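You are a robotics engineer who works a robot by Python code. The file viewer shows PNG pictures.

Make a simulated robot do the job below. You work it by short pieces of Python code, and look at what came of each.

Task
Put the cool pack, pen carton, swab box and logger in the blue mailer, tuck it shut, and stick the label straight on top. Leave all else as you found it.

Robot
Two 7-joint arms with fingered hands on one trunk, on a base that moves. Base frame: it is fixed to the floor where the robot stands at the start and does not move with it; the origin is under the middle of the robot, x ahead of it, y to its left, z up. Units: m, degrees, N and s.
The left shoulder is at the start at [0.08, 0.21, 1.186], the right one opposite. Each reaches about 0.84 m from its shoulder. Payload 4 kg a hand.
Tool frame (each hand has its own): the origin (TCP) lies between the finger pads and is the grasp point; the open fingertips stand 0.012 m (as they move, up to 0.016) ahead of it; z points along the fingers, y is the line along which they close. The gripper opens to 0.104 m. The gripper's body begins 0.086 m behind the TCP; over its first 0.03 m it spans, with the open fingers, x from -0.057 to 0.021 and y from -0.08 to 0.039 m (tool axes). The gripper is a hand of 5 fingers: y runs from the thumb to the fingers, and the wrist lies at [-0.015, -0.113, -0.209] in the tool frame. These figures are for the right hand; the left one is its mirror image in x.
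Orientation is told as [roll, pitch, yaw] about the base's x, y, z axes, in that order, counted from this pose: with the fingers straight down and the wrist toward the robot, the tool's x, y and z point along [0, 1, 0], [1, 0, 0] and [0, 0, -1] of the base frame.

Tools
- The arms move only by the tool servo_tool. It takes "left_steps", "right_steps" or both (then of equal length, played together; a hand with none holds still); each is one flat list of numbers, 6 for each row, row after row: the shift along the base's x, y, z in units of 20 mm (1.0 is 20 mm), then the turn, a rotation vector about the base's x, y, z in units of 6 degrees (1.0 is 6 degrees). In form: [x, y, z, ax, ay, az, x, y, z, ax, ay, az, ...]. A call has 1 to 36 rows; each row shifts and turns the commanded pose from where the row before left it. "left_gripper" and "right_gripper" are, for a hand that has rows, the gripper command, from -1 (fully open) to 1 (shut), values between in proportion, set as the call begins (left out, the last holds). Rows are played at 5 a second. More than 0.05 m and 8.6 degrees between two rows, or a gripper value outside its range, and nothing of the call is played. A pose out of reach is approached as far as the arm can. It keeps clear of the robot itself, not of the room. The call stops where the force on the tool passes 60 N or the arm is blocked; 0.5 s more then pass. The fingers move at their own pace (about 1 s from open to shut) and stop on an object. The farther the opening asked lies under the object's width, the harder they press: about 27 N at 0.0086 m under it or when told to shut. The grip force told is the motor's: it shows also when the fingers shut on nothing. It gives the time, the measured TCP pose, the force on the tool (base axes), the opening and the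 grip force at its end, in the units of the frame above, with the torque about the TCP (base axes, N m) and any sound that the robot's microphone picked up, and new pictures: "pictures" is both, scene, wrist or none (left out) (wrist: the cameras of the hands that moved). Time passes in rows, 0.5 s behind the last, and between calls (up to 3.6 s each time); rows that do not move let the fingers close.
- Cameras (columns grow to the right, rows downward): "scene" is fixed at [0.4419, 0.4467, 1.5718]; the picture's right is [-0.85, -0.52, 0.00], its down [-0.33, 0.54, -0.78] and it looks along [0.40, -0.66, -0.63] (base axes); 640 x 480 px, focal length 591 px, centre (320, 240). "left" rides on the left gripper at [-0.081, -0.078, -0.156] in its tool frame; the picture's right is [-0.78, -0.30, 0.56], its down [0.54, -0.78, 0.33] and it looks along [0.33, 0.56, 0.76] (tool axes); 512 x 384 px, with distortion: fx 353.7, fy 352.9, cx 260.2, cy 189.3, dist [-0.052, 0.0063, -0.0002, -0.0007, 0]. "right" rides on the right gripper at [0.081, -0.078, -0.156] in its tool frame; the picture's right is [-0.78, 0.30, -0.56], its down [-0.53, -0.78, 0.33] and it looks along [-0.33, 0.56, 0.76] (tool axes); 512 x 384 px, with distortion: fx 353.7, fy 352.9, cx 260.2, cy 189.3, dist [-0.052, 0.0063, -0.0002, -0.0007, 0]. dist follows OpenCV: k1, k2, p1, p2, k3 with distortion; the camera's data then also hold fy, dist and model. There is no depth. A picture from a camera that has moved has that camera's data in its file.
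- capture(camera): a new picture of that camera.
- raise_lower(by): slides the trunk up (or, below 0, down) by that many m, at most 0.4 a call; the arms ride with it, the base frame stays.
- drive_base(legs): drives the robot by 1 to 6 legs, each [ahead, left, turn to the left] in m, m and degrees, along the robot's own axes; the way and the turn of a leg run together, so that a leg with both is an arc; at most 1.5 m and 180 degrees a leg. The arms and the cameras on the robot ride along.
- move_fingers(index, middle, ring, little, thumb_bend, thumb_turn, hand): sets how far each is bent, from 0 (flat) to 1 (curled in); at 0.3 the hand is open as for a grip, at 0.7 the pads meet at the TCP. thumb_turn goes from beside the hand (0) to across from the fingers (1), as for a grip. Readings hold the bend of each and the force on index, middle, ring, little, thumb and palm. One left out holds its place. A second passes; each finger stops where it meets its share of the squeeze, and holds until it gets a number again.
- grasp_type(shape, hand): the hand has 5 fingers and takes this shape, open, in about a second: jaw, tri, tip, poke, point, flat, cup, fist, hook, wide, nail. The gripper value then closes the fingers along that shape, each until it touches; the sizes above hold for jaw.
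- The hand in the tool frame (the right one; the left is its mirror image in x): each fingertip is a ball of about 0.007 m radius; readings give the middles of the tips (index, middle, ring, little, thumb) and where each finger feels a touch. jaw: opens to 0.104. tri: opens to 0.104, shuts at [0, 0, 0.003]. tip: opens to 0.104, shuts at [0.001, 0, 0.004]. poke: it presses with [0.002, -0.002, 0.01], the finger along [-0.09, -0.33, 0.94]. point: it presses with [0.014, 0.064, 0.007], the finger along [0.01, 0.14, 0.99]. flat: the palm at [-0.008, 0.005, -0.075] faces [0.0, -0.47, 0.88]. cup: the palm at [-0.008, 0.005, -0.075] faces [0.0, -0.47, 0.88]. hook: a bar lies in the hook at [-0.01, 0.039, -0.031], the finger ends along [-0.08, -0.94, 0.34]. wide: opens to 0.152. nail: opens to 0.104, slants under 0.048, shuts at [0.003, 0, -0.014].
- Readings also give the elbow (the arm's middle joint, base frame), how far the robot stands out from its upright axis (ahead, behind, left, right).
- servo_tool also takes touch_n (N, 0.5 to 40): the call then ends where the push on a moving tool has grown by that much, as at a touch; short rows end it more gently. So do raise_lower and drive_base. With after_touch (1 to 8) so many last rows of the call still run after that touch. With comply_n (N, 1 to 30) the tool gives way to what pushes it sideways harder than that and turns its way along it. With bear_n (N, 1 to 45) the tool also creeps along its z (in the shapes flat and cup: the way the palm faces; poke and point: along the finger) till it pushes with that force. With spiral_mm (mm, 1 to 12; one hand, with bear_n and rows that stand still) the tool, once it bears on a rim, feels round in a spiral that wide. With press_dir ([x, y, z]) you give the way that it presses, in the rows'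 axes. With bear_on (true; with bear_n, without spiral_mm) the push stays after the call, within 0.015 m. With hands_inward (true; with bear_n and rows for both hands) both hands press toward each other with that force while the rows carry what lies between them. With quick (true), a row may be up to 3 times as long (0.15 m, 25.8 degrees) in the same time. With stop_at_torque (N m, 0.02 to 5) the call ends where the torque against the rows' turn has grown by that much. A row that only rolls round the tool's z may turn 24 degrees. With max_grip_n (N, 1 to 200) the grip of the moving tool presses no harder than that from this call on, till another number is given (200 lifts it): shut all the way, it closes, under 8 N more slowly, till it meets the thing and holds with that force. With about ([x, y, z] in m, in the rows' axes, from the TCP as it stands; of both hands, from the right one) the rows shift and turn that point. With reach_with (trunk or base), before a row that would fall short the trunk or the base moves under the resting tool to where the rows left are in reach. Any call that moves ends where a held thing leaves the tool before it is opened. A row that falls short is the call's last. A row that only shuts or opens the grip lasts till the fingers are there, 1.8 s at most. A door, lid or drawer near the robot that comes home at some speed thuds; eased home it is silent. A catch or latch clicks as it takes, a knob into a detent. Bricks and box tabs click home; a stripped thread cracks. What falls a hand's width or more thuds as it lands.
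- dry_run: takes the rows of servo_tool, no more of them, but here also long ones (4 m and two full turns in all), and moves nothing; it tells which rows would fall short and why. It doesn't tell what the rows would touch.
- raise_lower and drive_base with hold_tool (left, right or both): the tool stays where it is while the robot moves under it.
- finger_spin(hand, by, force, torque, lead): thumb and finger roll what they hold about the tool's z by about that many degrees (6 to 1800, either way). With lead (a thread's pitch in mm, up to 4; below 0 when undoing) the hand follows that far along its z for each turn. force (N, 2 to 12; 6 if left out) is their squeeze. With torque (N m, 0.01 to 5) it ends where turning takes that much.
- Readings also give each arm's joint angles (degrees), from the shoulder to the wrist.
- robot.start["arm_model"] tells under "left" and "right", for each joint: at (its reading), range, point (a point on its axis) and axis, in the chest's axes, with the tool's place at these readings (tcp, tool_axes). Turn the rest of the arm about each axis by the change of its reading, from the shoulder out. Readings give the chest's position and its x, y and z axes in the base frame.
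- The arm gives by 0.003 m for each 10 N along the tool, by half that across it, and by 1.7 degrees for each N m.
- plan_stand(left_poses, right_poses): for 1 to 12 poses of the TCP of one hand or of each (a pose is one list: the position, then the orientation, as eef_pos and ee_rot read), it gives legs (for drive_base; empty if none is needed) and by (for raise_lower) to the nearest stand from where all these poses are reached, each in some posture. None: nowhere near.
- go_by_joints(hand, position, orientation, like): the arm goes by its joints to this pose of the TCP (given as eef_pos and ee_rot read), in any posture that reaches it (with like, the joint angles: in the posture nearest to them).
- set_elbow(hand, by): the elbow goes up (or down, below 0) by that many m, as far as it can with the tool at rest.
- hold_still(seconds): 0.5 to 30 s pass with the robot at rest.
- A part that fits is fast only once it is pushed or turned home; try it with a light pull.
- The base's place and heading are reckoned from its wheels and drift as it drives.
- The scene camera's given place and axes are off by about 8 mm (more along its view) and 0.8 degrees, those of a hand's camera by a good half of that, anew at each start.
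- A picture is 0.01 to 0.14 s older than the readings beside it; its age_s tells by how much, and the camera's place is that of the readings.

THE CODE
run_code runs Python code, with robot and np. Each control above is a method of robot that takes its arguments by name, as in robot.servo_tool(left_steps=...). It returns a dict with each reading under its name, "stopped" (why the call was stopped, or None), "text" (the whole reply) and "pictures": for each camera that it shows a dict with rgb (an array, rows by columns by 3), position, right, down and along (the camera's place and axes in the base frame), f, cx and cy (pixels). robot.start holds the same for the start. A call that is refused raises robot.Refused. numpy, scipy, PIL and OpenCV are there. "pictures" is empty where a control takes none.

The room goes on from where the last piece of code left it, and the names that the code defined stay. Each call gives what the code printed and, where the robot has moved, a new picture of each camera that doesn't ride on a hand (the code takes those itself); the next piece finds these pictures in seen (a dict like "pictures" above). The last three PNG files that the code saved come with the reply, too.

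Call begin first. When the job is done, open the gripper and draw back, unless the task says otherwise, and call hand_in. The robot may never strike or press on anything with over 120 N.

Request:
begin()

```text
The code runs in /workdir/runs/start0.
time_s: 0.0
left_eef_pos: [0.446, 0.1562, 0.9781]
left_ee_rot: [-0.1, 0.1, 0.0]
left_contact_force: [0.2, -0.2, 1.0]
left_wrist_torque: [-0.02, -0.03, 0.01]
left_grip_width: 0.104
left_grip_force: 0.0
left_shape: jaw
left_bend: [0.3, 0.3, 0.3, 0.3, 0.3, 0.97]
left_finger forces: [0.1, 0.0, 0.1, 0.1, 0.0, 0.1]
left_fingertips: [[-0.0063, 0.0576, 0.0021], [0.0113, 0.0596, 0.0042], [0.0277, 0.0601, 0.0002], [0.0426, 0.0568, -0.0197], [0.0, -0.0592, 0.0025]]
left_joint angles: [-4.7, 29.2, -4.7, 122.8, -3.8, -115.3, 6.7]
left_elbow: [0.209, 0.1999, 0.9124]
right_eef_pos: [0.4632, -0.3036, 0.9878]
right_ee_rot: [0.0, 0.1, 0.0]
right_contact_force: [0.8, 0.5, 0.2]
right_wrist_torque: [0.02, -0.01, -0.01]
right_grip_width: 0.1036
right_grip_force: 0.2
right_shape: jaw
right_bend: [0.3, 0.3, 0.3, 0.3, 0.3, 0.97]
right_finger forces: [0.1, 0.0, 0.1, 0.0, 0.1, 0.0]
right_fingertips: [[0.0062, 0.0576, 0.0026], [-0.0111, 0.0591, 0.0042], [-0.0273, 0.0586, 0.0003], [-0.0431, 0.0572, -0.0189], [0.0001, -0.0589, 0.0017]]
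right_joint angles: [11.4, 35.5, 12.4, 115.1, 7.7, -115.3, -18.4]
right_elbow: [0.2351, -0.2373, 0.9319]
trunk travel left (down, up): [-0.561, 0.279]
robot x, y, heading: [0.0009, 0.0007, -0.1]
stands out: [0.539, 0.27, 0.279, 0.365]
chest position: [0.0036, 0.0002, 1.1858]
chest axes: [[1.0, 0.0, -0.0023], [0.0, 1.0, 0.0003], [0.0023, -0.0003, 1.0]]
at 0 s; pictures: scene
```

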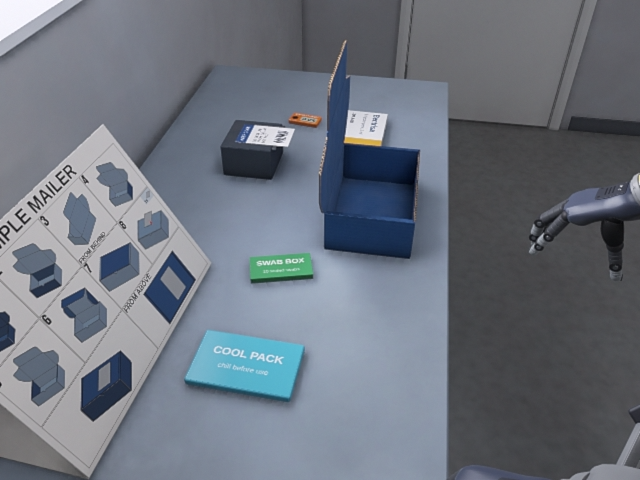

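```python
from PIL import Image
import cv2, json
print(robot.start.keys())
for k,v in robot.start['pictures'].items():
    print(k,{a:b for a,b in v.items() if a!='rgb'})
print(robot.start['arm_model'])
def save(p,name,scale=1):
    im=Image.fromarray(p['rgb'])
    if scale!=1: im=im.resize((int(im.width*scale),int(im.height*scale)),Image.LANCZOS)
    im.save(name)
for c in ['scene','left','right']:
    r=robot.capture(camera=c)
    p=r['pictures'][c]
    print(c,{a:b for a,b in p.items() if a!='rgb'})
    save(p,c+'.png',2)
```

```text
dict_keys(['stopped', 'text', 'time_s', 'left_eef_pos', 'left_ee_rot', 'left_contact_force', 'left_wrist_torque', 'left_grip_width', 'left_grip_force', 'left_shape', 'left_bend', 'left_finger forces', 'left_fingertips', 'left_joint angles', 'left_elbow', 'right_eef_pos', 'right_ee_rot', 'right_contact_force', 'right_wrist_torque', 'right_grip_width', 'right_grip_force', 'right_shape', 'right_bend', 'right_finger forces', 'right_fingertips', 'right_joint angles', 'right_elbow', 'trunk travel left (down, up)', 'robot x, y, heading', 'stands out', 'chest position', 'chest axes', 'pictures', 'arm_model'])
scene {'position': array([0.4419, 0.4467, 1.5718]), 'right': array([-0.855 , -0.5187,  0.    ]), 'down': array([-0.3272,  0.5392, -0.776 ]), 'along': array([ 0.4025, -0.6634, -0.6307]), 'f': 591.0, 'cx': 320.0, 'cy': 240.0, 'age_s': 0.041}
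right {'position': array([ 0.3855, -0.2221,  1.1434]), 'right': array([ 0.2966, -0.7761,  0.5564]), 'down': array([-0.7776, -0.5345, -0.3311]), 'along': array([ 0.5543, -0.3345, -0.7621]), 'f': 353.7, 'cx': 260.2, 'cy': 189.3, 'fy': 352.9, 'dist': array([-0.052 ,  0.0063, -0.0002, -0.0007,  0.    ]), 'model': 'radial', 'age_s': 0.05}
left {'position': array([0.3683, 0.0752, 1.1321]), 'right': array([-0.297 , -0.7764, -0.5559]), 'down': array([-0.7772,  0.5347, -0.3316]), 'along': array([ 0.5547,  0.3336, -0.7623]), 'f': 353.7, 'cx': 260.2, 'cy': 189.3, 'fy': 352.9, 'dist': array([-0.052 ,  0.0063, -0.0002, -0.0007,  0.    ]), 'model': 'radial', 'age_s': 0.025}
{'left': {'at': [-4.66, 29.23, -4.69, 122.8, -3.79, -115.26, 6.75], 'range': [[-107.0, 107.0], [-66.0, 124.0], [-147.0, 147.0], [2.0, 147.0], [-164.0, 164.0], [-115.0, 115.0], [-172.0, 172.0]], 'point': [[0.0771, 0.2104, 0.0702], [0.0772, 0.2104, 0.0002], [0.1212, 0.2068, -0.0782], [0.2067, 0.2015, -0.271], [0.233, 0.1936, -0.1769], [0.3263, 0.1719, 0.0032], [0.3687, 0.1719, -0.0525]], 'axis': [[-0.0023, 0.0003, 1.0], [-0.0813, -0.9967, 0.0002], [-0.4887, 0.04, 0.8715], [-0.152, -0.9876, -0.0399], [-0.4574, 0.1061, -0.8829], [-0.0937, -0.9931, -0.0708], [-0.6047, 0.0003, 0.7965]], 'slides': [False, False, False, False, False, False, False], 'tcp': [0.4406, 0.1569, -0.2056], 'tool_axes': [[0.0001, 1.0, -0.0003], [1.0, -0.0001, 0.0036], [0.0036, -0.0003, -1.0]]}, 'right': {'at': [11.43, 35.47, 12.43, 115.06, 7.66, -115.32, -18.38], 'range': [[-107.0, 107.0], [-66.0, 124.0], [-147.0, 147.0], [2.0, 147.0], [-164.0, 164.0], [-115.0, 115.0], [-172.0, 172.0]], 'point': [[0.0771, -0.2096, 0.0704], [0.0772, -0.2096, 0.0004], [0.1286, -0.22, -0.0728], [0.2337, -0.2368, -0.2549], [0.2579, -0.2589, -0.1625], [0.3445, -0.3171,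 0.0128], [0.3869, -0.3171, -0.043]], 'axis': [[0.0023, -0.0003, -1.0], [-0.1982, -0.9802, -0.0001], [0.5706, -0.1153, -0.8131], [-0.3651, -0.9225, -0.1254], [0.4246, -0.2849, 0.8594], [-0.2514, -0.949, -0.1904], [0.6046, -0.0004, -0.7965]], 'slides': [False, False, False, False, False, False, False], 'tcp': [0.4587, -0.3022, -0.196], 'tool_axes': [[0.0003, 1.0, -0.0003], [1.0, -0.0003, 0.0036], [0.0036, -0.0003, -1.0]]}}
scene {'position': array([0.4419, 0.4467, 1.5718]), 'right': array([-0.855 , -0.5187,  0.    ]), 'down': array([-0.3272,  0.5392, -0.776 ]), 'along': array([ 0.4025, -0.6634, -0.6307]), 'f': 591.0, 'cx': 320.0, 'cy': 240.0, 'age_s': 0.041}
left {'position': array([0.3683, 0.0752, 1.1321]), 'right': array([-0.297 , -0.7764, -0.5559]), 'down': array([-0.7772,  0.5347, -0.3316]), 'along': array([ 0.5547,  0.3336, -0.7623]), 'f': 353.7, 'cx': 260.2, 'cy': 189.3, 'fy': 352.9, 'dist': array([-0.052 ,  0.0063, -0.0002, -0.0007,  0.    ]), 'model': 'radial', 'age_s': 0.025}
right {'position': array([ 0.3855, -0.2221,  1.1434]), 'right': array([ 0.2966, -0.7761,  0.5564]), 'down': array([-0.7776, -0.5345, -0.3311]), 'along': array([ 0.5543, -0.3345, -0.7621]), 'f': 353.7, 'cx': 260.2, 'cy': 189.3, 'fy': 352.9, 'dist': array([-0.052 ,  0.0063, -0.0002, -0.0007,  0.    ]), 'model': 'radial', 'age_s': 0.05}
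at 0 s; pictures: scene.png, left.png, right.png
```

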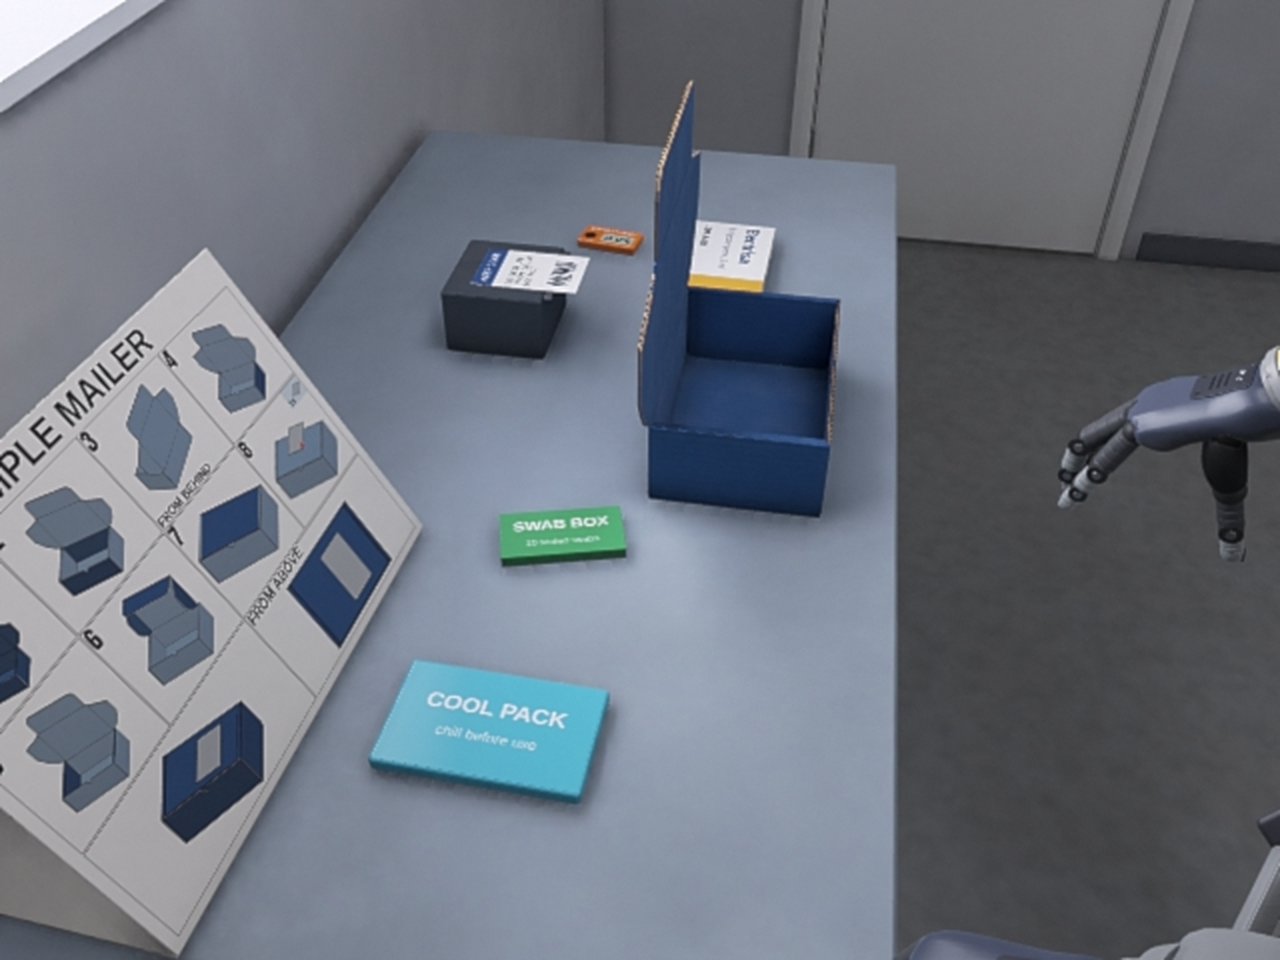

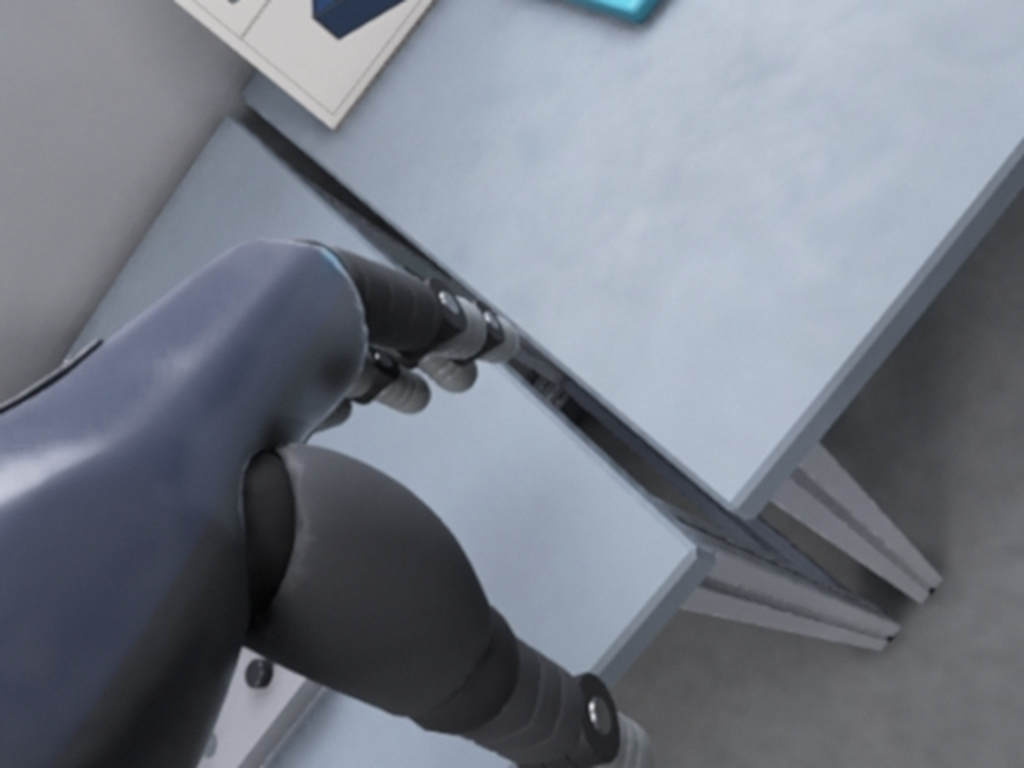

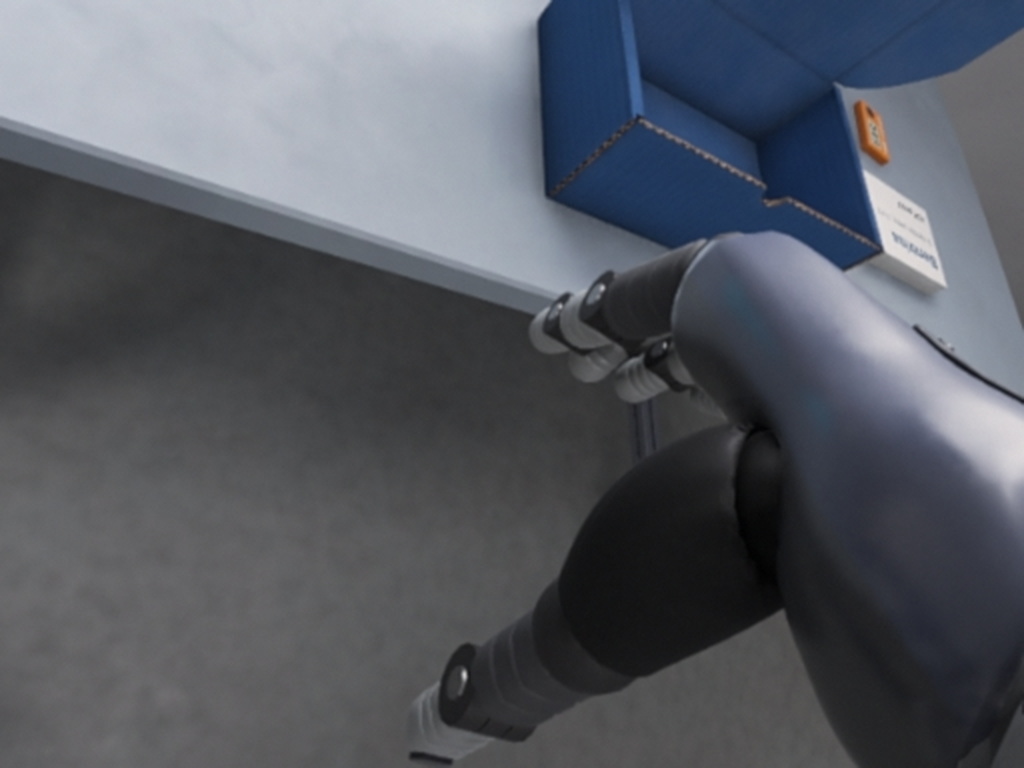

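```python
from scipy.spatial.transform import Rotation as Rot
np.set_printoptions(precision=4,suppress=True,linewidth=160)
def ray(p,u,v):
    if 'dist' in p:
        K=np.array([[p['f'],0,p['cx']],[0,p['fy'],p['cy']],[0,0,1.]])
        x,y=cv2.undistortPoints(np.array([[[u,v]]],float),K,np.array(p['dist']))[0,0]
    else:
        x=(u-p['cx'])/p['f'];y=(v-p['cy'])/p['f']
    d=np.array(p['along'])+x*np.array(p['right'])+y*np.array(p['down'])
    return np.array(p['position']),d/np.linalg.norm(d)
def onz(p,u,v,z):
    o,d=ray(p,u,v);return o+d*(z-o[2])/d[2]
def proj(p,X):
    X=np.array(X,float)-np.array(p['position'])
    x=X@np.array(p['right']);y=X@np.array(p['down']);z=X@np.array(p['along'])
    x=x/z;y=y/z
    if 'dist' in p:
        k1,k2,p1,p2,k3=p['dist'];r2=x*x+y*y;f=1+k1*r2+k2*r2*r2
        x,y=x*f+2*p1*x*y+p2*(r2+2*x*x),y*f+p1*(r2+2*y*y)+2*p2*x*y
        return np.stack([p['cx']+p['f']*x,p['cy']+p['fy']*y],-1)
    return np.stack([p['cx']+p['f']*x,p['cy']+p['f']*y],-1)
def tri(*obs):
    A=np.zeros((3,3));b=np.zeros(3);rs=[]
    for p,u,v in obs:
        o,d=ray(p,u,v);M=np.eye(3)-np.outer(d,d);A+=M;b+=M@o;rs.append((o,M))
    X=np.linalg.solve(A,b)
    return X,[round(float(np.linalg.norm(M@(X-o))),4) for o,M in rs]
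def cap(c): return robot.capture(camera=c)['pictures'][c]
def crop(p,box,name,scale=4):
    im=Image.fromarray(p['rgb']).crop(box);im=im.resize((im.width*scale,im.height*scale),Image.BICUBIC);im.save(name)
S0=cap('scene');R0=cap('right');L0=cap('left')
print('front left top',tri((S0,829/2,443/2),(R0,641/2,117/2)))
print('front left bot',tri((S0,821/2,515/2),(R0,548/2,196/2)))
print('front right top',tri((S0,839/2,300/2),(R0,882/2,250/2)))
print('back right top',tri((S0,688/2,288/2),(R0,835/2,84/2)))
print('logger',tri((S0,610/2,238/2),(R0,873/2,132/2)))
print('board corner',tri((S0,177/2,954/2),(L0,334/2,127/2)))
print('cool corner',tri((S0,580/2,799/2),(L0,640/2,22/2)))
crop(S0,(0,110,230,480),'board.png',4)
crop(S0,(200,20,450,300),'box.png',4)
```

```text
front left top (array([ 0.7201, -0.3255,  0.9487]), [0.0079, 0.0079])
front left bot (array([ 0.7165, -0.3224,  0.8706]), [0.0082, 0.0082])
front right top (array([ 0.8117, -0.5471,  0.9472]), [0.0111, 0.0111])
back right top (array([ 0.9511, -0.4827,  0.9498]), [0.0122, 0.0122])
logger (array([ 1.1555, -0.6517,  0.8732]), [0.0147, 0.0147])
board corner (array([0.8962, 0.268 , 0.8534]), [0.0093, 0.0093])
cool corner (array([0.7403, 0.0383, 0.8568]), [0.0094, 0.0094])
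at 0 s; pictures: board.png, box.png
```

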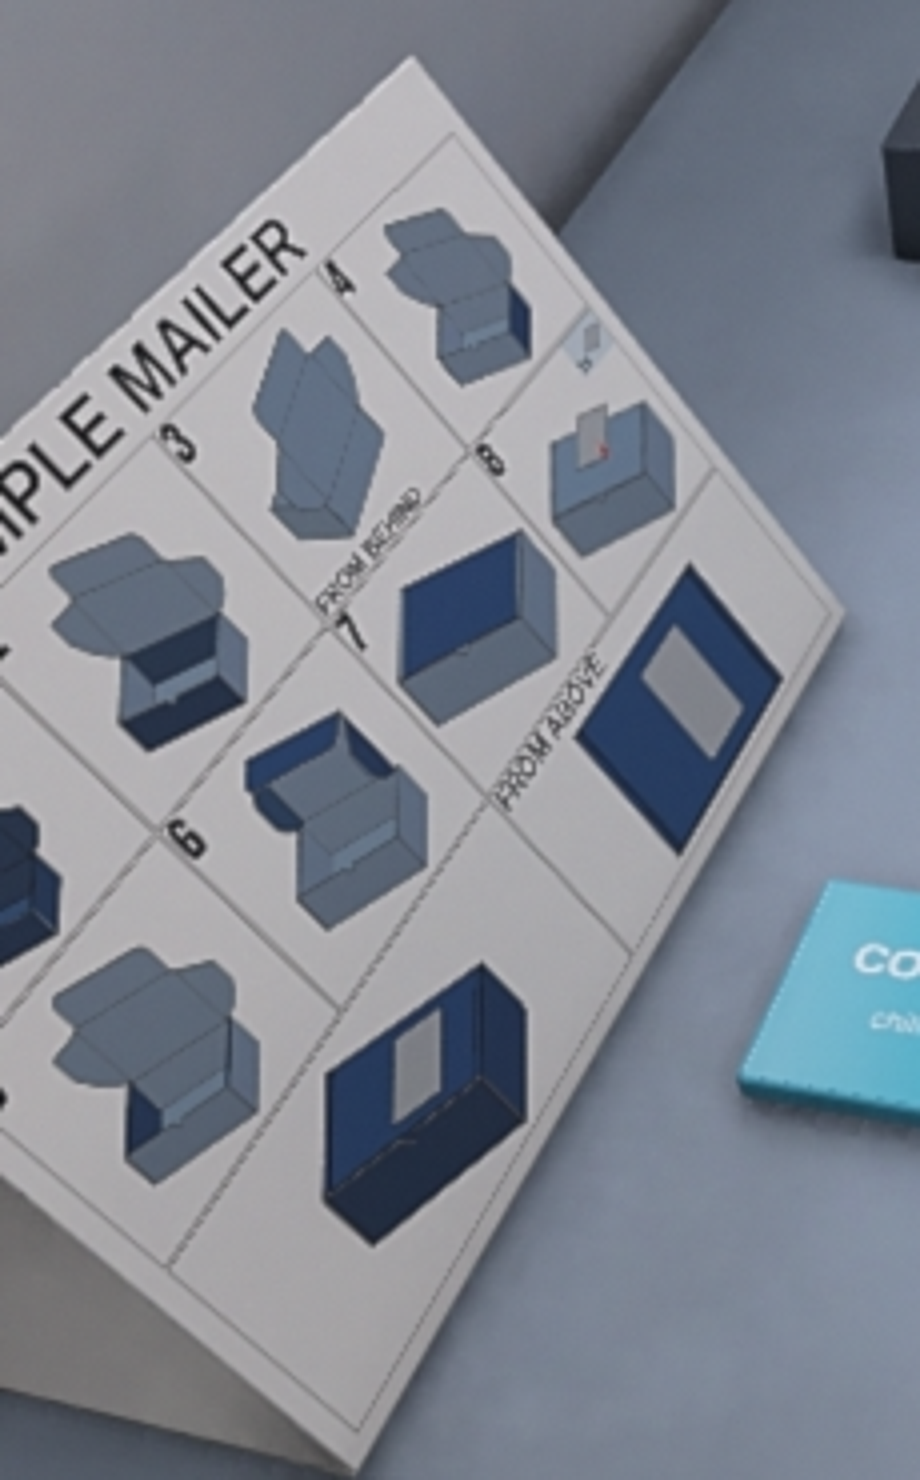

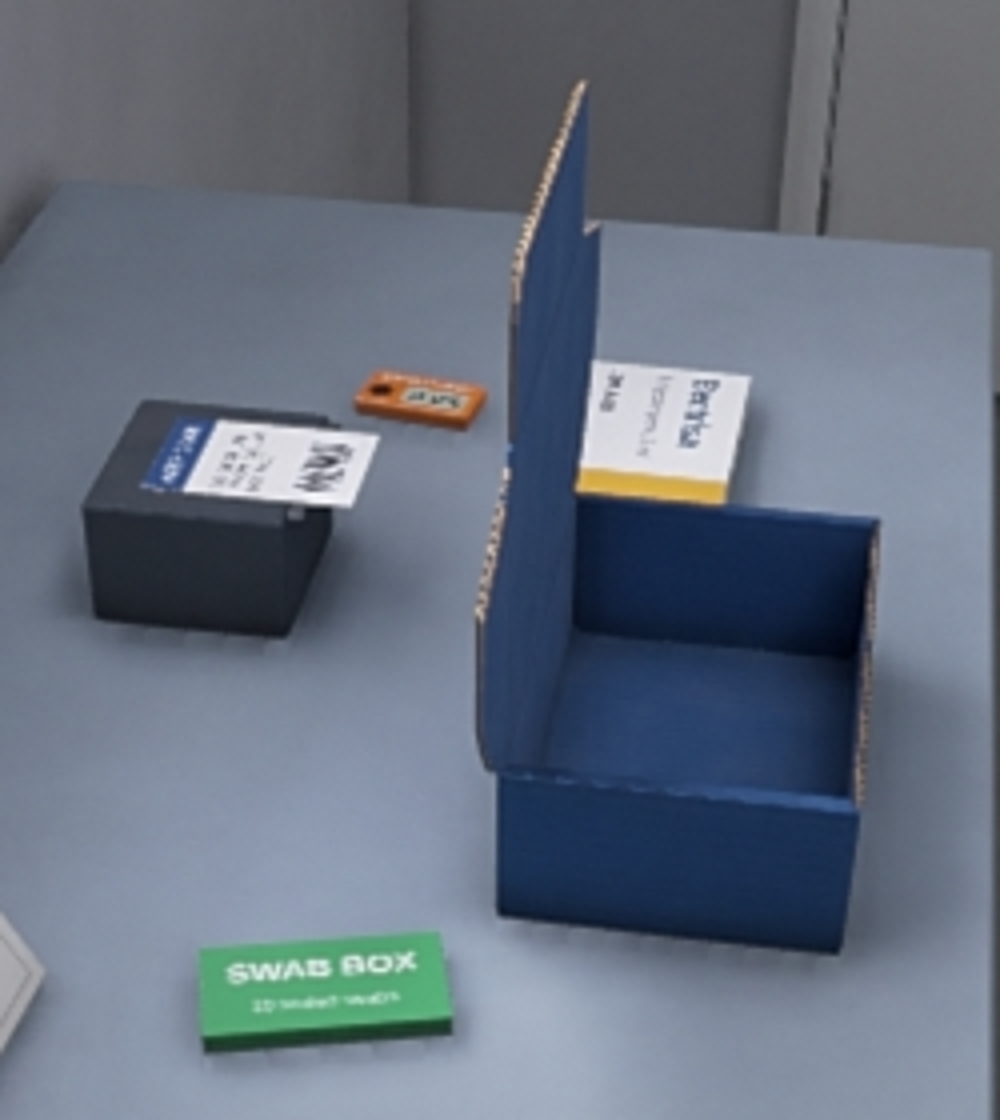

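```python
zt=0.853
def P(u,v,z=zt): return onz(S0,u/2,v/2,z)
e1=P(896,166);e2=P(893,950);print('edge',e1,e2, np.degrees(np.arctan2(*(e2-e1)[[1,0]]))-90)
print('far corner',P(428,130))
print('L edge',onz(L0,733/2,503/2,zt),onz(L0,1023/2,140/2,zt),onz(L0,243/2,95/2,zt))
print('R edge',onz(R0,0,117/2,zt),onz(R0,555/2,293/2,zt))
for n,pts,h in [('cool',[(414,661),(609,689),(581,793),(370,758)],0.015),('swab',[(499,513),(622,506),(627,547),(500,557)],0.015),('pen',[(696,221),(776,227),(763,283),(690,277)],0.02),('logger',[(587,225),(643,232),(635,249),(577,241)],0.01),('label',[(487,249),(590,257),(576,294),(470,286)],0.07),('boxbot',[(649,496),(821,515)],0),('boxtop',[(650,426),(829,443),(839,300),(688,288)],0.078),('printer',[(447,349),(544,358),(567,310)],0)]:
    Q=np.array([P(u,v,zt+h) for u,v in pts]);print(n,Q.mean(0),'\n',Q,np.linalg.norm(Q-np.roll(Q,1,0),axis=1))
print('board',P(177,954),P(423,525))
```

```text
edge [ 0.957  -1.1092  0.853 ] [0.5103 0.0181 0.853 ] 21.615816714197948
far corner [ 1.6122 -0.8622  0.853 ]
L edge [0.4605 0.1298 0.853 ] [ 0.5291 -0.0369  0.853 ] [1.0495 0.3672 0.853 ]
R edge [ 0.5575 -0.0958  0.853 ] [ 0.6628 -0.3507  0.853 ]
cool [0.8352 0.012  0.868 ] 
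 [[ 0.9263 -0.0056  0.868 ]
 [ 0.7783 -0.0615  0.868 ]
 [ 0.7437  0.0303  0.868 ]
 [ 0.8927  0.0849  0.868 ]] [0.0965 0.1582 0.0981 0.1587]
swab [ 0.9136 -0.1963  0.868 ] 
 [[ 0.9763 -0.186   0.868 ]
 [ 0.8855 -0.2526  0.868 ]
 [ 0.8522 -0.2075  0.868 ]
 [ 0.9403 -0.1389  0.868 ]] [0.0593 0.1126 0.0561 0.1116]
pen [ 1.0237 -0.7288  0.873 ] 
 [[ 1.0998 -0.7761  0.873 ]
 [ 1.0047 -0.8145  0.873 ]
 [ 0.9549 -0.6784  0.873 ]
 [ 1.0355 -0.6462  0.873 ]] [0.145  0.1025 0.1449 0.0868]
logger [ 1.1813 -0.6993  0.863 ] 
 [[ 1.2243 -0.7106  0.863 ]
 [ 1.1524 -0.7317  0.863 ]
 [ 1.1374 -0.6875  0.863 ]
 [ 1.2112 -0.6675  0.863 ]] [0.0451 0.075  0.0466 0.0765]
label [ 1.1511 -0.4877  0.923 ] 
 [[ 1.2235 -0.5036  0.923 ]
 [ 1.1123 -0.5489  0.923 ]
 [ 1.0801 -0.472   0.923 ]
 [ 1.1885 -0.4263  0.923 ]] [0.0848 0.1201 0.0834 0.1176]
boxbot [ 0.8054 -0.3229  0.853 ] 
 [[ 0.8808 -0.2932  0.853 ]
 [ 0.7299 -0.3526  0.853 ]] [0.1622 0.1622]
boxtop [ 0.8552 -0.4467  0.931 ] 
 [[ 0.8835 -0.2987  0.931 ]
 [ 0.7336 -0.3598  0.931 ]
 [ 0.8275 -0.5946  0.931 ]
 [ 0.9764 -0.5336  0.931 ]] [0.2526 0.1619 0.2528 0.1609]
printer [ 1.1483 -0.4559  0.853 ] 
 [[ 1.2051 -0.3958  0.853 ]
 [ 1.1021 -0.437   0.853 ]
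 [ 1.1375 -0.535   0.853 ]] [0.1547 0.111  0.1042]
board [0.9045 0.2605 0.853 ] [ 1.0374 -0.1495  0.853 ]
at 0 s; pictures: none, as the robot has not moved
```

```python
TH=np.radians(21.8); TO=np.array([0.850,-0.440,0.0])
RT=Rot.from_euler('z',TH).as_matrix()
def T2B(p): return TO+np.array(p,float)@RT.T
def B2T(p): return (np.array(p,float)-TO)@RT
RD=np.array([[0,1,0],[1,0,0],[0,0,-1.]]).T
def rpy2R(r): return Rot.from_euler('xyz',r,degrees=True).as_matrix()@RD
def R2rpy(R): return Rot.from_matrix(R@RD.T).as_euler('xyz',degrees=True)
last=robot.start
def upd(r):
    global last
    if 'left_eef_pos' in r: last=r
    return r
def pose(h,r=None):
    r=r or last
    return B2T(r[h+'_eef_pos']), RT.T@rpy2R(r[h+'_ee_rot'])
def st(h=None,r=None):
    r=r or last
    for a in ([h] if h else ['left','right']):
        p,R=pose(a,r)
        print(a,'p',p,'rpy',R2rpy(R).round(1),'F',(np.array(r[a+'_contact_force'])@RT).round(1),'w',r[a+'_grip_width'],'gf',r[a+'_grip_force'],'ff',r[a+'_finger forces'],'q',r[a+'_joint angles'])
    if r.get('stopped'): print('STOPPED',r['stopped'])
def base():
    x,y,h=last['robot x, y, heading'];return B2T([x,y,0])[:2],h-np.degrees(TH)
def tips(h,r=None):
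    r=r or last
    p,R=pose(h,r);return p+np.array(r[h+'_fingertips'])@R.T
def mkrows(p0,R0,wps,step=0.02,rstep=6,n=None):
    rows=[]
    for i,(p,R) in enumerate(wps):
        p=np.array(p,float)
        if R is None: R=R0
        R=np.array(R,float)
        if R.shape==(3,): R=rpy2R(R)
        d=p-p0; rv=Rot.from_matrix(R@R0.T).as_rotvec(degrees=True)
        k=n[i] if n is not None else max(1,int(np.ceil(max(np.linalg.norm(d)/step,np.linalg.norm(rv)/rstep)-1e-6)))
        rows+= [list(RT@d/k/0.02)+list(RT@rv/k/6)]*k
        p0,R0=p,R
    return rows
def flat(rows): return [float(x) for r in rows for x in r]
def path(h,wps,step=0.025,rstep=6,grip=None,hold=0,quiet=False,**kw):
    p0,R0=pose(h)
    rows=mkrows(p0,R0,wps,step,rstep)+[[0]*6]*hold
    while rows:
        a={h+'_steps':flat(rows[:36])};rows=rows[36:]
        if grip is not None: a[h+'_gripper']=grip
        r=upd(robot.servo_tool(**a,**kw))
        if r['stopped']: break
    if not quiet or r['stopped']: st(h)
    return r
def mv(h,p,R=None,**kw): return path(h,[(p,R)],**kw)
def rel(h,d,**kw): return mv(h,pose(h)[0]+np.array(d,float),**kw)
def dry(h,wps):
    p0,R0=pose(h);rows=mkrows(p0,R0,wps,0.05,8)
    if len(rows)>36: rows=mkrows(p0,R0,wps,0.15,25)
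    r=robot.dry_run(**{h+'_steps':flat(rows)});print(r['text']);return r
def goto_base(u,v,hd=0):
    b,h=base();d=np.array([u,v])-b;c,s=np.cos(np.radians(h)),np.sin(np.radians(h))
    return [c*d[0]+s*d[1],-s*d[0]+c*d[1],hd-h]
def pT(p,u,v,z): return B2T(onz(p,u,v,z))
def prT(p,X): return proj(p,T2B(X))
def triT(*o):
    X,e=tri(*o);return B2T(X),e
print(base())
r=upd(robot.raise_lower(by=0.2));print(r['text'])
r=upd(robot.drive_base(legs=[[0,0,21.8]]));print(base());st()
print({a:b for a,b in r['pictures']['scene'].items() if a!='rgb'})
```

```text
(array([-0.6247,  0.7245]), np.float64(-21.900000000000002))
time_s: 2.9
left_eef_pos: [0.4462, 0.1553, 1.1771]
left_ee_rot: [0.0, 0.1, 0.0]
left_contact_force: [-0.8, -0.2, -0.6]
left_wrist_torque: [-0.04, 0.01, -0.01]
left_grip_width: 0.104
left_grip_force: 0.0
left_shape: jaw
left_bend: [0.3, 0.3, 0.3, 0.3, 0.3, 0.97]
left_finger forces: [0.0, 0.0, 0.0, 0.0, 0.0, 0.1]
left_fingertips: [[-0.0063, 0.0576, 0.0021], [0.0113, 0.0596, 0.0042], [0.0277, 0.0601, 0.0002], [0.0426, 0.0568, -0.0197], [0.0, -0.0592, 0.0025]]
left_joint angles: [-4.7, 29.1, -4.7, 122.8, -3.8, -115.2, 6.8]
left_elbow: [0.2088, 0.201, 1.115]
right_eef_pos: [0.4638, -0.302, 1.1863]
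right_ee_rot: [0.0, 0.2, 0.0]
right_contact_force: [-0.4, -0.5, -0.7]
right_wrist_torque: [0.01, -0.02, -0.01]
right_grip_width: 0.1036
right_grip_force: 0.1
right_shape: jaw
right_bend: [0.3, 0.3, 0.3, 0.3, 0.3, 0.97]
right_finger forces: [0.0, 0.0, 0.0, 0.0, 0.0, 0.0]
right_fingertips: [[0.0062, 0.0576, 0.0026], [-0.0111, 0.0591, 0.0042], [-0.0273, 0.0586, 0.0003], [-0.0431, 0.0572, -0.0189], [0.0001, -0.0589, 0.0017]]
right_joint angles: [11.4, 35.4, 12.4, 115.0, 7.6, -115.3, -18.3]
right_elbow: [0.2342, -0.2371, 1.1309]
trunk travel left (down, up): [-0.761, 0.079]
robot x, y, heading: [0.0009, 0.0007, -0.1]
stands out: [0.54, 0.27, 0.279, 0.365]
chest position: [0.0036, -0.0008, 1.3867]
chest axes: [[1.0, 0.0, -0.0025], [0.0, 1.0, 0.0004], [0.0025, -0.0004, 1.0]]
(array([-0.6248,  0.7236]), np.float64(0.3999999999999986))
left p [-0.1803  0.8813  1.1765] rpy [0.1 0.  0.2] F [0.4 0.6 0.4] w 0.104 gf 0.0 ff [0.1, 0.0, 0.1, 0.0, 0.0, 0.1] q [-4.7, 29.2, -4.7, 122.8, -3.8, -115.3, 6.8]
right p [-0.1612  0.4227  1.1869] rpy [0.1 0.1 0.2] F [-0.1  0.7 -0.6] w 0.1036 gf 0.1 ff [0.0, 0.0, 0.0, 0.0, 0.0, 0.0] q [11.4, 35.5, 12.4, 115.1, 7.6, -115.4, -18.4]
{'position': array([0.4419, 0.4467, 1.5718]), 'right': array([-0.855 , -0.5187,  0.    ]), 'down': array([-0.3272,  0.5392, -0.776 ]), 'along': array([ 0.4025, -0.6634, -0.6307]), 'f': 591.0, 'cx': 320.0, 'cy': 240.0, 'age_s': 0.026}
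at 5 s; pictures: scene
```

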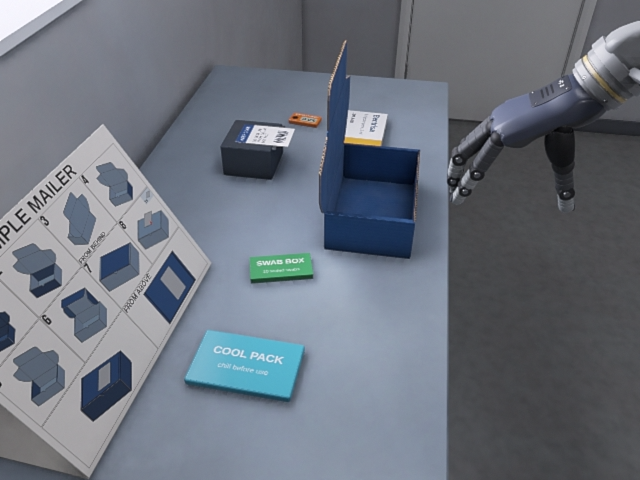

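```python
r=upd(robot.drive_base(legs=[goto_base(-0.58,0.22,0)]));print(base());st()
CAM={'left':(np.array([-0.081,-0.078,-0.156]),np.array([[-0.78,-0.30,0.56],[0.54,-0.78,0.33],[0.33,0.56,0.76]])),'right':(np.array([0.081,-0.078,-0.156]),np.array([[-0.78,0.30,-0.56],[-0.53,-0.78,0.33],[-0.33,0.56,0.76]]))}
def lookpos(h,target,rpy,dist,px):
    R=rpy2R(rpy) if np.shape(rpy)==(3,) else rpy
    c,A=CAM[h];d=np.array([(px[0]-260)/353.7,(px[1]-189)/353,1])@A;d/=np.linalg.norm(d)
    return np.array(target)-R@d*dist-R@c
p=lookpos('left',[0.38,0.42,0.97],[0,-15,-15],0.5,(320,110));print(p)
dry('left',[(p,[0,-15,-15])])
```

```text
(array([-0.5777,  0.2222]), np.float64(-0.5))
left p [-0.1366  0.3787  1.1778] rpy [-0.1  0.1 -0.2] F [0.1 0.7 0.4] w 0.104 gf 0.1 ff [0.1, 0.0, 0.1, 0.0, 0.1, 0.0] q [-4.7, 29.2, -4.7, 122.8, -3.8, -115.3, 6.8]
right p [-0.1216 -0.0808  1.1867] rpy [-0.   0.2 -0.1] F [ 0.7  0.1 -1.1] w 0.1036 gf 0.0 ff [0.0, 0.1, 0.0, 0.0, 0.0, 0.0] q [11.4, 35.5, 12.4, 115.1, 7.7, -115.4, -18.4]
[0.103  0.5399 1.1169]
every row is in reach
left fingertips at the last pose, as now bent (base frame): [[0.801, 0.098, 1.13], [0.8, 0.115, 1.129], [0.798, 0.132, 1.133], [0.788, 0.146, 1.151], [0.687, 0.09, 1.1]]
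at 8 s; pictures: scene
```

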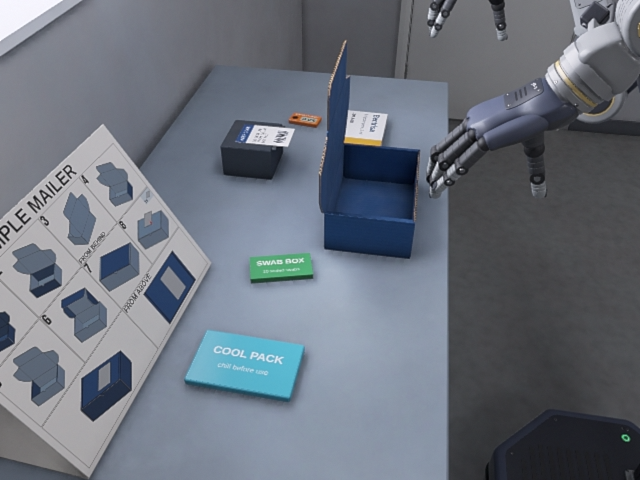

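```python
mv('left',[0.08,0.53,1.12],[0,-15,-15])
L1=cap('left');save(L1,'left.png',2)
```

```text
left p [0.078  0.5275 1.1185] rpy [  0.2 -15.1 -15. ] F [ 0.3 -0.6  0. ] w 0.104 gf 0.1 ff [0.1, 0.0, 0.0, 0.0, 0.0, 0.0] q [15.9, 42.0, 7.0, 73.0, 25.6, -71.8, -36.1]
at 11 s; pictures: scene, left.png
```

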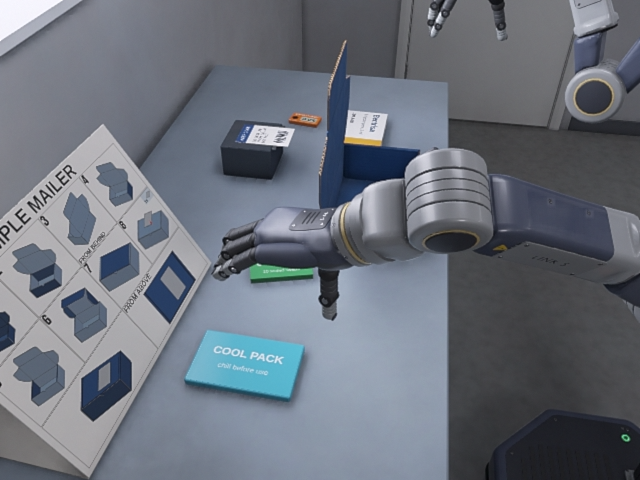

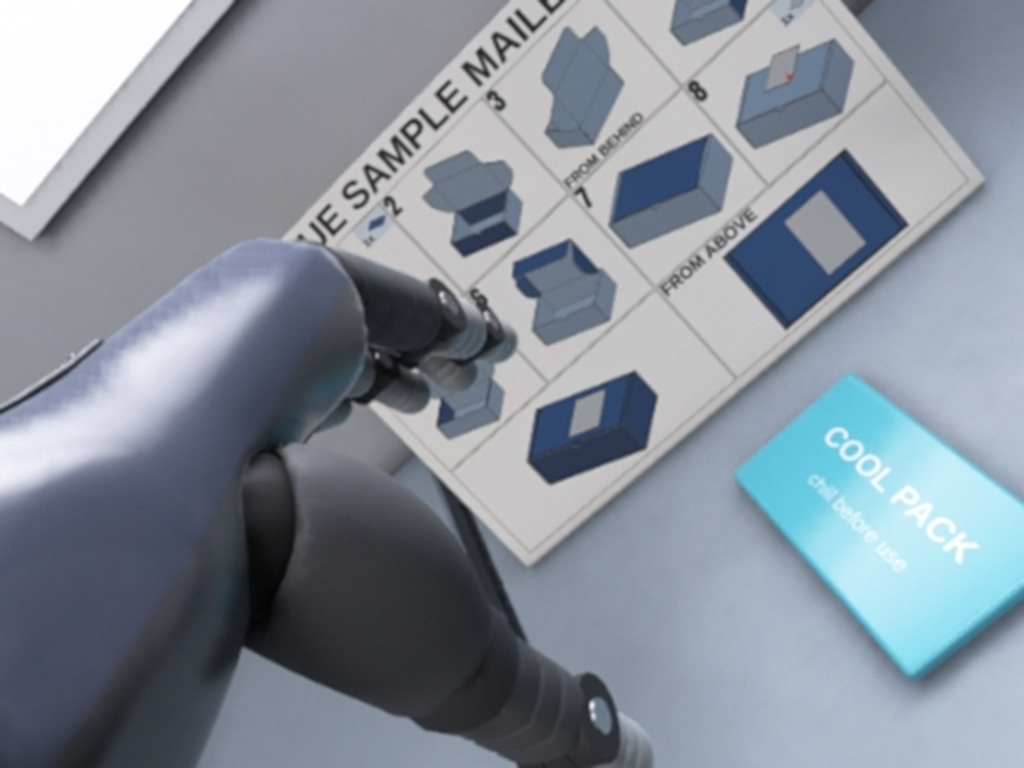

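```python
A,e=triT((S0,177/2,954/2),(L1,528/2,566/2));print(A,e)
B,e=triT((S0,423/2,525/2),(L1,985/2,181/2));print(B,e)
print('3',triT((S0,88/2,441/2),(L1,495/2,100/2)))
for a,b in [((414,661),(848,373)),((370,760),(735,473)),((581,795),(913,677))]:
    print(triT((S0,a[0]/2,a[1]/2),(L1,b[0]/2,b[1]/2)), pT(L1,b[0]/2,b[1]/2,0.868))
def ortho(p,O,ex,ey,w,h,res=0.0005):
    xs=np.arange(0,w,res);ys=np.arange(0,h,res)
    X=np.array(O)+xs[None,:,None]*np.array(ex)+ys[:,None,None]*np.array(ey)
    uv=prT(p,X).astype(np.float32)
    return cv2.remap(p['rgb'],uv[...,0],uv[...,1],cv2.INTER_CUBIC)
C,_=triT((S0,88/2,441/2),(L1,495/2,100/2))
ex=(B-A)/np.linalg.norm(B-A);ey=(A-C)-((A-C)@ex)*ex;ey/=np.linalg.norm(ey)
Image.fromarray(ortho(L1,A-ey*0.33-ex*0.01,ex,ey,0.46,0.34,0.0004)).save('board.png')
```

```text
[0.2985 0.6395 0.8647] [0.0062, 0.0062]
[0.265  0.2341 0.8764] [0.0071, 0.0071]
3 (array([0.4135, 0.4211, 1.0897]), [0.0078, 0.0078])
(array([0.2233, 0.3888, 0.8793]), [0.0046, 0.0046]) [0.2263 0.3886 0.868 ]
(array([0.2274, 0.4808, 0.8745]), [0.004, 0.004]) [0.2276 0.4823 0.868 ]
(array([0.0713, 0.4863, 0.8786]), [0.0025, 0.0025]) [0.0723 0.487  0.868 ]
at 11 s; pictures: board.png
```

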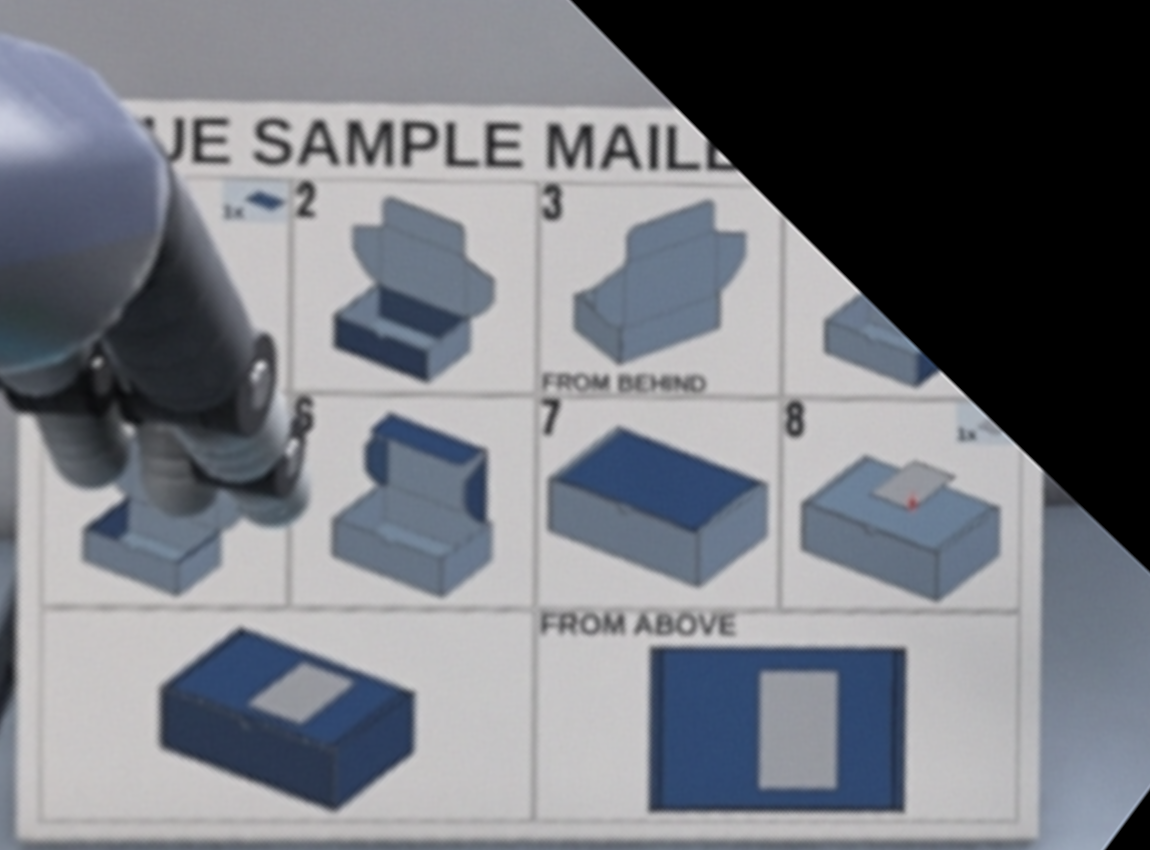

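```python
def capx(c):
    r=robot.capture(camera=c);p=dict(r['pictures'][c]);p['cam']=c
    return p
L1['cam']='left'
LV=[L1]
views=[([0.3,0.42,0.92],[0,-5,-45],0.45,(330,130)),([0.25,0.42,0.90],[0,10,-70],0.42,(340,150)),([0.3,0.42,0.92],[-15,-15,10],0.48,(350,130)),([0.3,0.42,0.92],[10,-25,-30],0.45,(360,150))]
for t,rp,d,px in views:
    p=lookpos('left',t,rp,d,px);print(p)
```

```text
[0.1804 0.6016 1.1008]
[0.2485 0.5492 1.1143]
[0.0325 0.4948 1.0686]
[0.0975 0.5599 1.0595]
at 11 s; pictures: none, as the robot has not moved
```

```python
SV=[]
for t,rp,d,px in views:
    p=lookpos('left',t,rp,d,px)
    mv('left',p,rp,hold=2)
    LV.append(capx('left'));s=capx('scene');s['tips']=tips('left');SV.append(s)
def mosaic(ps,name,cols=2,scale=1):
    ims=[p['rgb'] if isinstance(p,dict) else p for p in ps]
    h=max(i.shape[0] for i in ims);w=max(i.shape[1] for i in ims)
    M=np.zeros((h*((len(ims)+cols-1)//cols),w*cols,3),np.uint8)
    for k,i in enumerate(ims): M[k//cols*h:k//cols*h+i.shape[0],k%cols*w:k%cols*w+i.shape[1]]=i
    save({'rgb':M},name,scale)
mosaic(LV[1:],'m.png',2,1.3)
```

```text
left p [0.1493 0.5799 1.1091] rpy [  0.6  -8.2 -35.7] F [-0.2 -0.3  0.1] w 0.104 gf 0.1 ff [0.1, 0.0, 0.0, 0.0, 0.0, 0.0] q [24.0, 79.8, 6.6, 4.3, 36.1, -64.2, -72.6]
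left p [0.1506 0.5785 1.1075] rpy [  0.6  -8.2 -35.7] F [ 0.1 -0.4  0.9] w 0.104 gf 0.0 ff [0.1, 0.0, 0.1, 0.0, 0.1, 0.1] q [23.9, 79.7, 6.6, 4.4, 36.1, -64.2, -72.5]
left p [0.0284 0.4946 1.0694] rpy [-14.9 -14.9   9.7] F [-0.9 -0.1 -0.4] w 0.104 gf 0.0 ff [0.0, 0.0, 0.0, 0.0, 0.0, 0.0] q [8.1, 24.1, 10.7, 87.9, 17.6, -62.1, -7.9]
left p [0.0999 0.5609 1.0607] rpy [ 10.1 -25.  -30.1] F [ 0.2 -0.1  0. ] w 0.104 gf 0.1 ff [0.1, 0.1, 0.0, 0.0, 0.0, 0.1] q [22.5, 39.5, 6.9, 58.5, 47.3, -59.0, -71.3]
at 18 s; pictures: scene, m.png
```

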